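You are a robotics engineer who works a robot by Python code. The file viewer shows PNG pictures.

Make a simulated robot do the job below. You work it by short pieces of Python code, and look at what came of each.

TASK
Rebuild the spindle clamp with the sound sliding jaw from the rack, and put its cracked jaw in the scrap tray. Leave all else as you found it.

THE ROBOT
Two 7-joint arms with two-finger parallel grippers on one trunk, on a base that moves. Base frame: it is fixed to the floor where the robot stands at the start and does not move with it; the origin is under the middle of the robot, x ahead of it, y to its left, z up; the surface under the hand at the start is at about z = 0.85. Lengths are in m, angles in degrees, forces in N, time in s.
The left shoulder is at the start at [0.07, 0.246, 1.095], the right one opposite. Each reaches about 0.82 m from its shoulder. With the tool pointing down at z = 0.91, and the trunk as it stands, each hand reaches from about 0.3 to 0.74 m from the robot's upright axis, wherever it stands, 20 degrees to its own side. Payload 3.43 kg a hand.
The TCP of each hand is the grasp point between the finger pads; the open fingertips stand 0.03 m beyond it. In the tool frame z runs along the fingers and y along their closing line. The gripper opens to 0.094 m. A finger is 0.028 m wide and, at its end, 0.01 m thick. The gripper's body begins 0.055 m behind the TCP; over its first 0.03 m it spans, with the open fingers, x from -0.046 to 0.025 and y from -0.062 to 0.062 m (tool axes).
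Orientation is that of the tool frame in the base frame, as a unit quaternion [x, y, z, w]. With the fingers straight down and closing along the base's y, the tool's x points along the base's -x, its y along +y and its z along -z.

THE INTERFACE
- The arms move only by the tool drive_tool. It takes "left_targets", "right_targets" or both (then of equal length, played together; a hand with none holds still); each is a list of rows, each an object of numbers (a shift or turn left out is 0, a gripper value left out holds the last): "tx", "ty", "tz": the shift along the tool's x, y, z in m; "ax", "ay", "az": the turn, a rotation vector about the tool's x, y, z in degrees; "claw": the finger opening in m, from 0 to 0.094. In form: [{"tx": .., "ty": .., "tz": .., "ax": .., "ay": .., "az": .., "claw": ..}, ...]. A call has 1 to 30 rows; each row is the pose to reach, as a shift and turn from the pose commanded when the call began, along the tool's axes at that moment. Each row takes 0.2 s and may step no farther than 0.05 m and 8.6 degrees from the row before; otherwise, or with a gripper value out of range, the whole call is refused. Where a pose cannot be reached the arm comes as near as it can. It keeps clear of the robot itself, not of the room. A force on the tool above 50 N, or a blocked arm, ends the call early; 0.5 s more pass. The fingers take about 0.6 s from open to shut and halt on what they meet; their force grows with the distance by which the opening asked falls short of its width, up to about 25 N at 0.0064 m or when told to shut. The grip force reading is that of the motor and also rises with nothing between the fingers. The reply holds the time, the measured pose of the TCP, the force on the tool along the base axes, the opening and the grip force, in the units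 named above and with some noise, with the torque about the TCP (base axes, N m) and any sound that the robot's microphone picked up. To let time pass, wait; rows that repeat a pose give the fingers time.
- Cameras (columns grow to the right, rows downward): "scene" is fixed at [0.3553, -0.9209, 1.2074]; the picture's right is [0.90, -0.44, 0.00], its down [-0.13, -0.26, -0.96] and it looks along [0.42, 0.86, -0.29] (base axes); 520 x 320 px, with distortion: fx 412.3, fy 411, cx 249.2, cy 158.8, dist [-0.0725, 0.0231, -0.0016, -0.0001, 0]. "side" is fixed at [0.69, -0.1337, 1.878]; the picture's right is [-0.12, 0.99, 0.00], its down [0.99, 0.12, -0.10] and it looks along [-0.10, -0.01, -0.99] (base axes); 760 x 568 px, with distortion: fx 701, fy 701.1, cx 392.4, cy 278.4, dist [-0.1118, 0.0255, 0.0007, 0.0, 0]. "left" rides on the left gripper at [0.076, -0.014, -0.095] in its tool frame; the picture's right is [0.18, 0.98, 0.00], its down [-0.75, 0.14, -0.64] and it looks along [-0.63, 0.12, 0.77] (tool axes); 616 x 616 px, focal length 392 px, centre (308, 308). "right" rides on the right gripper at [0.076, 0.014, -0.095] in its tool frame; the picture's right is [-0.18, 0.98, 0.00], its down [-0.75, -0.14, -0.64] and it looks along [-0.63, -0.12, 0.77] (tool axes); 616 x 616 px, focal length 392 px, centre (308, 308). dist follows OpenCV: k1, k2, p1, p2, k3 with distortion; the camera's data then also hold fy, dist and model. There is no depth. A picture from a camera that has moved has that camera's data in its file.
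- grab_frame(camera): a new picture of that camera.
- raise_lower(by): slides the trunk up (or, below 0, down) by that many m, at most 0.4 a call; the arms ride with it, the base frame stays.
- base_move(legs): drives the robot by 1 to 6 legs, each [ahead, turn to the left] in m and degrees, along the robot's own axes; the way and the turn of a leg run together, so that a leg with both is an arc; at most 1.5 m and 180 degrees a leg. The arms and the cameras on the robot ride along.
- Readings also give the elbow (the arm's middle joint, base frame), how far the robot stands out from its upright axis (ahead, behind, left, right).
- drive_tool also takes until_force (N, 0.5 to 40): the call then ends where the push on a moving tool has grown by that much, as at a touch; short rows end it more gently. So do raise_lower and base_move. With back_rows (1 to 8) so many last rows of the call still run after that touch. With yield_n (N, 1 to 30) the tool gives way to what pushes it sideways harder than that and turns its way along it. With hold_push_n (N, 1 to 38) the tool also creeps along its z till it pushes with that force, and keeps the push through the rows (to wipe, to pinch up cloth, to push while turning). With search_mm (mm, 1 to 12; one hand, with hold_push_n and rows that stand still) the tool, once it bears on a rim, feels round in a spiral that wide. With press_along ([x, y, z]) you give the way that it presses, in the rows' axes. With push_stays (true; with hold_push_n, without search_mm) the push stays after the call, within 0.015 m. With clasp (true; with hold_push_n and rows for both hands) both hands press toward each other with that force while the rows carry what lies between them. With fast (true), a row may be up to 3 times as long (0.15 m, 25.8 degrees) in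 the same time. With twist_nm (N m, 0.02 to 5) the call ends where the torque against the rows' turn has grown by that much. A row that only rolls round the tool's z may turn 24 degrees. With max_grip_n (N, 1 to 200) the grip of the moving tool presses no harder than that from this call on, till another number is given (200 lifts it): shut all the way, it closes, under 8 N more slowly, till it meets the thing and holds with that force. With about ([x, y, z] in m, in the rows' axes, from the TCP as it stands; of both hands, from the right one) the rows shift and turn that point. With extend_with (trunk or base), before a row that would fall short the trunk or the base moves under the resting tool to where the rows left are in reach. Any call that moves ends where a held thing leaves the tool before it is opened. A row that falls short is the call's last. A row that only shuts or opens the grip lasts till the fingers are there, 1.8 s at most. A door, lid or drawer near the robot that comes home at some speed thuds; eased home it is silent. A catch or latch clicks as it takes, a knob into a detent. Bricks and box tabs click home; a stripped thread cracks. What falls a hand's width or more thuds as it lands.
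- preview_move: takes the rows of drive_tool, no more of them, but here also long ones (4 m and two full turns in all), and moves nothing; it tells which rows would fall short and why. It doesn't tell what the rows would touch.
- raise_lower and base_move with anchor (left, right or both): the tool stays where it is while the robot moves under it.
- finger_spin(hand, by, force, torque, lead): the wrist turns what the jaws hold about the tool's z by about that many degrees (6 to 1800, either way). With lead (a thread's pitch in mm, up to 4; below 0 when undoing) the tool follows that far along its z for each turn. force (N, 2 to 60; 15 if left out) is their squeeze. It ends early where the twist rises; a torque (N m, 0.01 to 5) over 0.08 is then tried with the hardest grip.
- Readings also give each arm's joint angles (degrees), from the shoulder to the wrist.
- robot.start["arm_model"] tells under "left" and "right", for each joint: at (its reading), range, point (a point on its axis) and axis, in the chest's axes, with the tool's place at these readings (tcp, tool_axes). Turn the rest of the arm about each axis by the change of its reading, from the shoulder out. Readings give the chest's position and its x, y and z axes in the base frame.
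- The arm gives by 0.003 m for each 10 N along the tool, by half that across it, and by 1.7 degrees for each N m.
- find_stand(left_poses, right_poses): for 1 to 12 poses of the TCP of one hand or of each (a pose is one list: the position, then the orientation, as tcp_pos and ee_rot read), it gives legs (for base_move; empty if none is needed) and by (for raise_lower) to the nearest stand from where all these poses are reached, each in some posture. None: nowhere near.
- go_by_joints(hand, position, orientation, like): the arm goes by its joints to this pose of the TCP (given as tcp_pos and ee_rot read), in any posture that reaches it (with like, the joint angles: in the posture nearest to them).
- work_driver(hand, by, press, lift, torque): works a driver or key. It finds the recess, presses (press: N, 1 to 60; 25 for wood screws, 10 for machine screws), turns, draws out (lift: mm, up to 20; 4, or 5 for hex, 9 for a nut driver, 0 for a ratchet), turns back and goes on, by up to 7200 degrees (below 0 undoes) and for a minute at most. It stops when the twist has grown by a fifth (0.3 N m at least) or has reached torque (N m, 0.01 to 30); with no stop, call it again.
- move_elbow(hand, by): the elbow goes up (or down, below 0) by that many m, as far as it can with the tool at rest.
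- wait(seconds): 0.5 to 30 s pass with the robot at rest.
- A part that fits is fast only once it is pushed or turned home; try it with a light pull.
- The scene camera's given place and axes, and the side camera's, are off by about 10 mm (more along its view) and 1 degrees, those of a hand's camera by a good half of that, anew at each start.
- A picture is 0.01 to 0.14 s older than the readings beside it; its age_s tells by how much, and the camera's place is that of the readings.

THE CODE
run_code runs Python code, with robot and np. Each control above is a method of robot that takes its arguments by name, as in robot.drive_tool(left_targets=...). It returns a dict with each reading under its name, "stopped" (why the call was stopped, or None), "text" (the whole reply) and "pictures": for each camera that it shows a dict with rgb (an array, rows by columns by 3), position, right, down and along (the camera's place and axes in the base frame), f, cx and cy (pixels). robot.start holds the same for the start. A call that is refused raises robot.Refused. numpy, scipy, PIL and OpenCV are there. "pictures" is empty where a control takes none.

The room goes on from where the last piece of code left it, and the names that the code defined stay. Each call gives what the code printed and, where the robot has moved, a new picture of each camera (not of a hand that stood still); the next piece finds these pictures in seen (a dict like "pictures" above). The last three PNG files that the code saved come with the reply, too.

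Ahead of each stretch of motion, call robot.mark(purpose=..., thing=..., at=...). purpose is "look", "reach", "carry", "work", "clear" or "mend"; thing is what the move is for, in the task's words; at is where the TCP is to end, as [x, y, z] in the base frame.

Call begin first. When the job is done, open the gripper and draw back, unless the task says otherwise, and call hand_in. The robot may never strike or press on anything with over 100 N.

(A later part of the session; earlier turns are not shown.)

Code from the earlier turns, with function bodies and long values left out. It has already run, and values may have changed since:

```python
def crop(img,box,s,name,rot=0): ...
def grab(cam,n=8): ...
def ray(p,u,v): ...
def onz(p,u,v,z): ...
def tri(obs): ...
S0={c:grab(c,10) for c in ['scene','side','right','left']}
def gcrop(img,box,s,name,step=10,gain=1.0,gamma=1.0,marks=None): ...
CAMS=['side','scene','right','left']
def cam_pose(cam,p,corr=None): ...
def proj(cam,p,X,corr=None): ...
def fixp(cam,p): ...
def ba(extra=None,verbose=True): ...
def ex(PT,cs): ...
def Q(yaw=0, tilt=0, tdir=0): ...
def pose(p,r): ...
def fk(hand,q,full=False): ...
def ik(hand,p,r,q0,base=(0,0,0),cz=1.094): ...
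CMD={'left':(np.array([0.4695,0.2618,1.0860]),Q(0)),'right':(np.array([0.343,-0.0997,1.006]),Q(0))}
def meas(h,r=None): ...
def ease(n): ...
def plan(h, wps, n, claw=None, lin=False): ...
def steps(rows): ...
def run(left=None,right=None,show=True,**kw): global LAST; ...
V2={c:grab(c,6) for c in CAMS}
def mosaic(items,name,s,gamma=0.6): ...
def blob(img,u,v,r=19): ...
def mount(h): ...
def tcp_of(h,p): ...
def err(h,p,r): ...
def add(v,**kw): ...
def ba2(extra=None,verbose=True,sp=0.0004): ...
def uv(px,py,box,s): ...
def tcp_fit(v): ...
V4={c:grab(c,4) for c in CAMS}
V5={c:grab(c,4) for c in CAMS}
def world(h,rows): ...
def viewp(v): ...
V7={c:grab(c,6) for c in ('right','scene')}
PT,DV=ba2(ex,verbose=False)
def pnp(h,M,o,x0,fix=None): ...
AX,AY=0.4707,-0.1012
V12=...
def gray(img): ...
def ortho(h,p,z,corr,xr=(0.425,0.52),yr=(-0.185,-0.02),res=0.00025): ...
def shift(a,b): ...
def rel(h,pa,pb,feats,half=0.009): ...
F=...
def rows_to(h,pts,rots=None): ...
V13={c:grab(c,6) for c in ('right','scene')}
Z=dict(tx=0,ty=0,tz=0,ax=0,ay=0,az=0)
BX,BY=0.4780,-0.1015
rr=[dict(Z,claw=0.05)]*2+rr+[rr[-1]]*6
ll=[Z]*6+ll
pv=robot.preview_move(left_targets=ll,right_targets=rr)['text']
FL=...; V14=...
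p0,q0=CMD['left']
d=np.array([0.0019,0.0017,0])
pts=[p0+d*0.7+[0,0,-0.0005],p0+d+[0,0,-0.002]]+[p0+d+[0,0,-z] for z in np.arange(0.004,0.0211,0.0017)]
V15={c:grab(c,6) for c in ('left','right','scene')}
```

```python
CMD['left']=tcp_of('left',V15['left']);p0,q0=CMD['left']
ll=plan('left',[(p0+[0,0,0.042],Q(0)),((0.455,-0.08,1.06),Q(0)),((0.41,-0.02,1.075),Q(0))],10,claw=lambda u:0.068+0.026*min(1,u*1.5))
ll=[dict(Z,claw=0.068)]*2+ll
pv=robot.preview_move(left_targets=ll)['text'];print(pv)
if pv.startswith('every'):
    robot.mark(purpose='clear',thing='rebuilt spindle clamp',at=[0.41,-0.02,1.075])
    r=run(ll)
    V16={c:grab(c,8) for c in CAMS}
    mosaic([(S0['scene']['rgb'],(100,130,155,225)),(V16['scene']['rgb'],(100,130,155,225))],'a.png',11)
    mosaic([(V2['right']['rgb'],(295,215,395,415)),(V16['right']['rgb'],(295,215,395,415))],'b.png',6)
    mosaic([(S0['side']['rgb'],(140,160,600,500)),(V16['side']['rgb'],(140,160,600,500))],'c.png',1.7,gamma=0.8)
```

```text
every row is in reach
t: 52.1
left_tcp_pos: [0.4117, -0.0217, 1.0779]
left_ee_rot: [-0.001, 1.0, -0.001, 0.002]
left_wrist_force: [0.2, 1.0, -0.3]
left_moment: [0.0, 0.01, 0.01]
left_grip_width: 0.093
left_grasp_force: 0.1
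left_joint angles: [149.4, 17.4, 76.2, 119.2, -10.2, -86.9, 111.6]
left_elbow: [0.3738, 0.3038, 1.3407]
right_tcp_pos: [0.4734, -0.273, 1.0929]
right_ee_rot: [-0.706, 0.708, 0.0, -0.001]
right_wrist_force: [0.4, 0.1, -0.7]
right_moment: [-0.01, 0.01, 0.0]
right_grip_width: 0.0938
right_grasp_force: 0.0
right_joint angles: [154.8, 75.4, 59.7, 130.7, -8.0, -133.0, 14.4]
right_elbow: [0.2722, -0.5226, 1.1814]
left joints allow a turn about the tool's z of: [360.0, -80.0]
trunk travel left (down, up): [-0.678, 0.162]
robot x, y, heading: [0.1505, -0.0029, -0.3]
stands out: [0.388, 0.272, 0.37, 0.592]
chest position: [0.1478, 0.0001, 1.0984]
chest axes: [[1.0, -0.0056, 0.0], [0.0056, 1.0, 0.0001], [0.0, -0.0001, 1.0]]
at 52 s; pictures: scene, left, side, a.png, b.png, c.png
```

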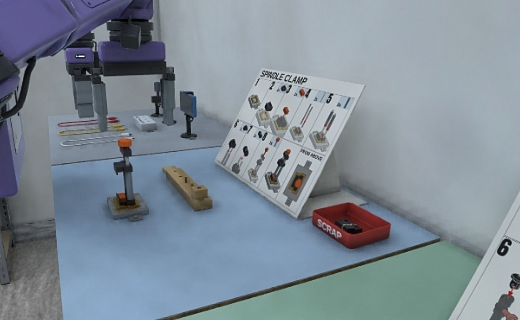

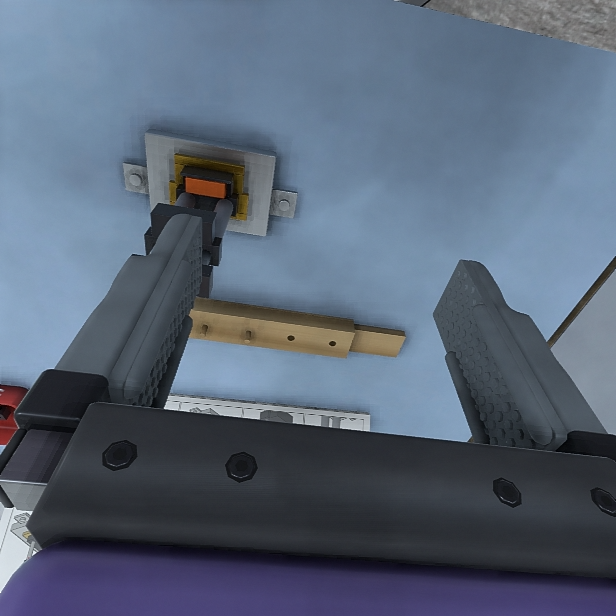

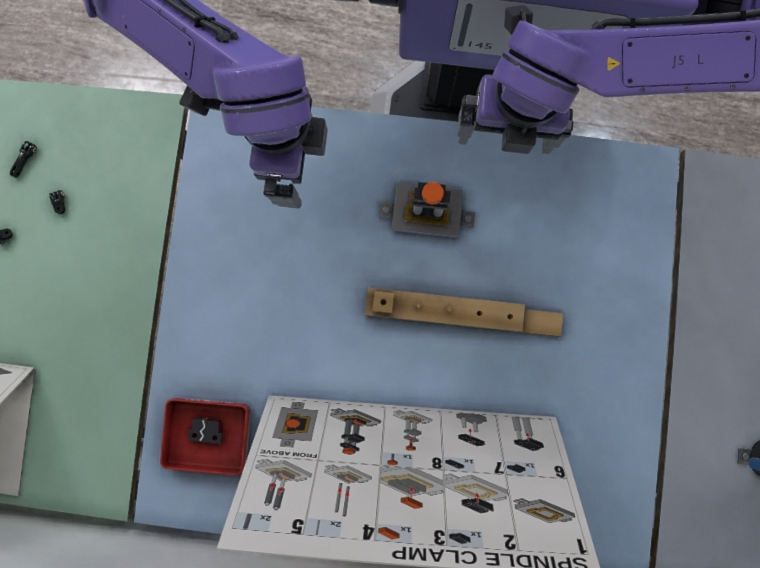

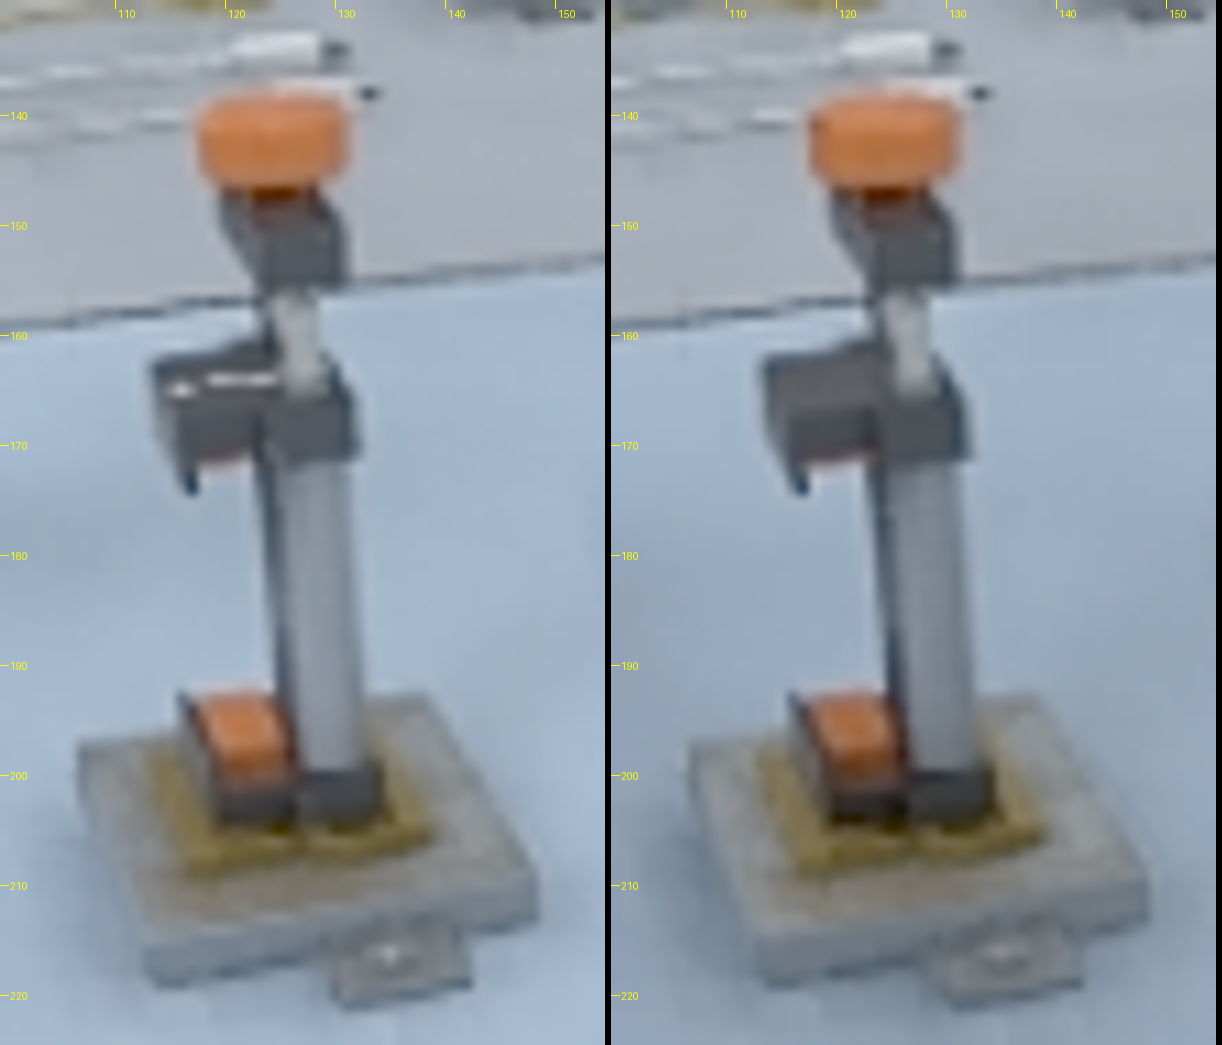

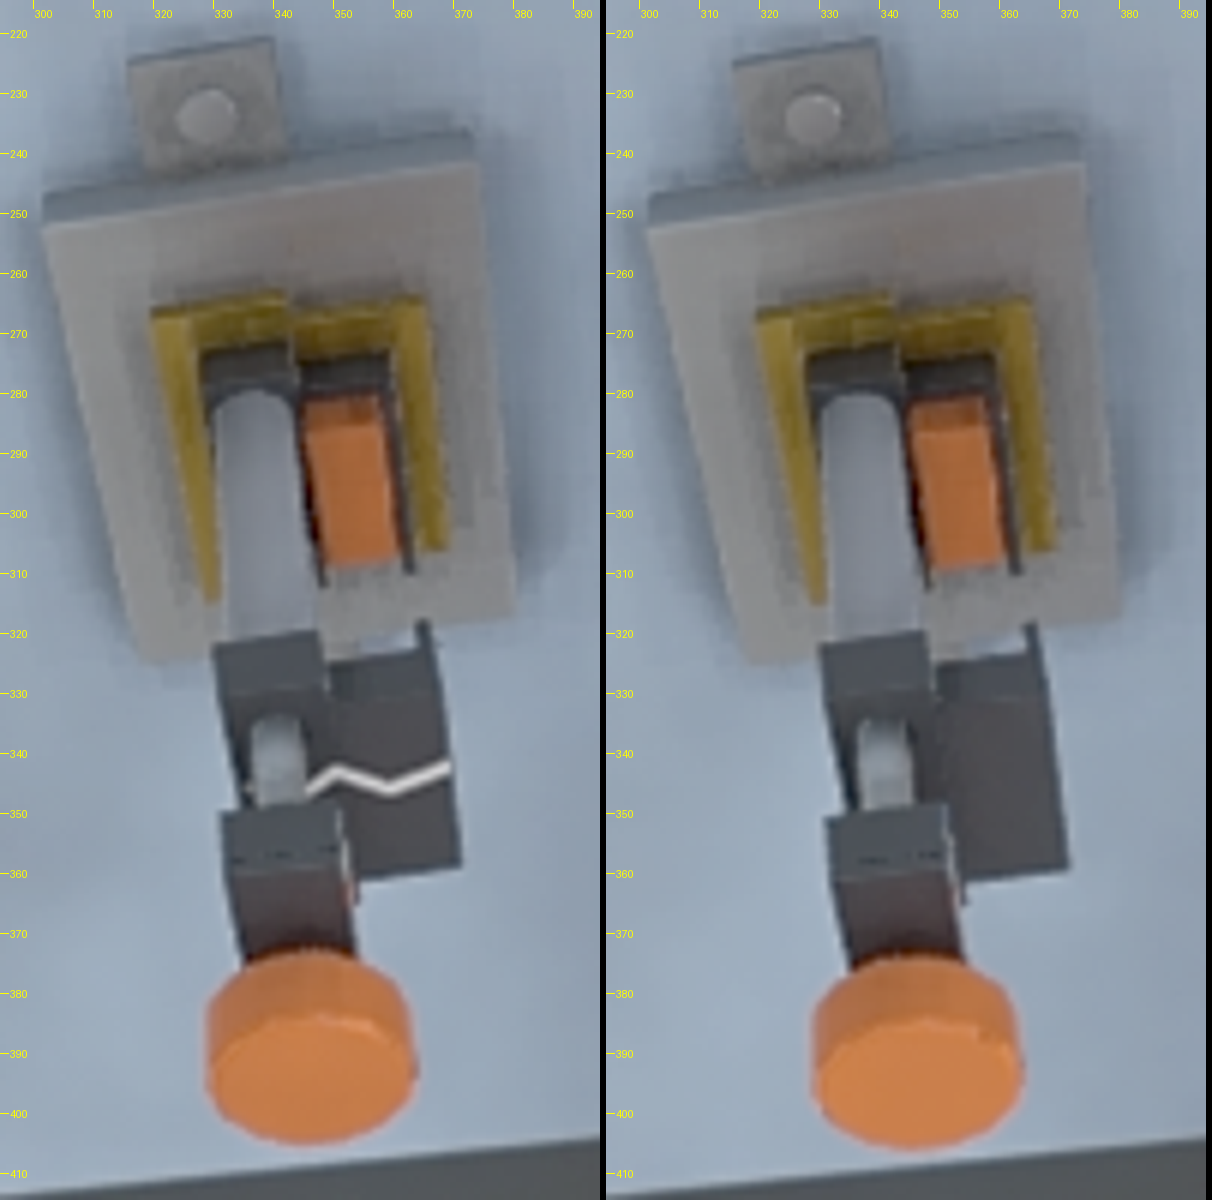

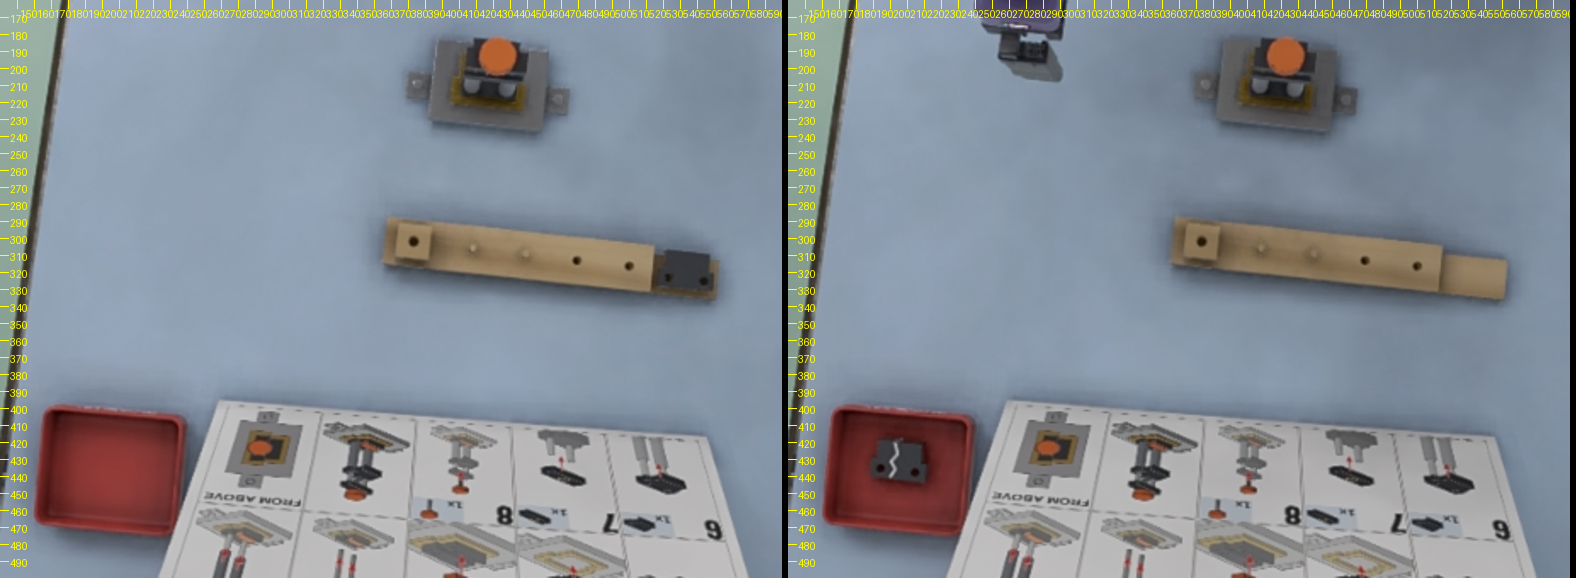

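Request:
hand_in()

```text
Handed in.
```

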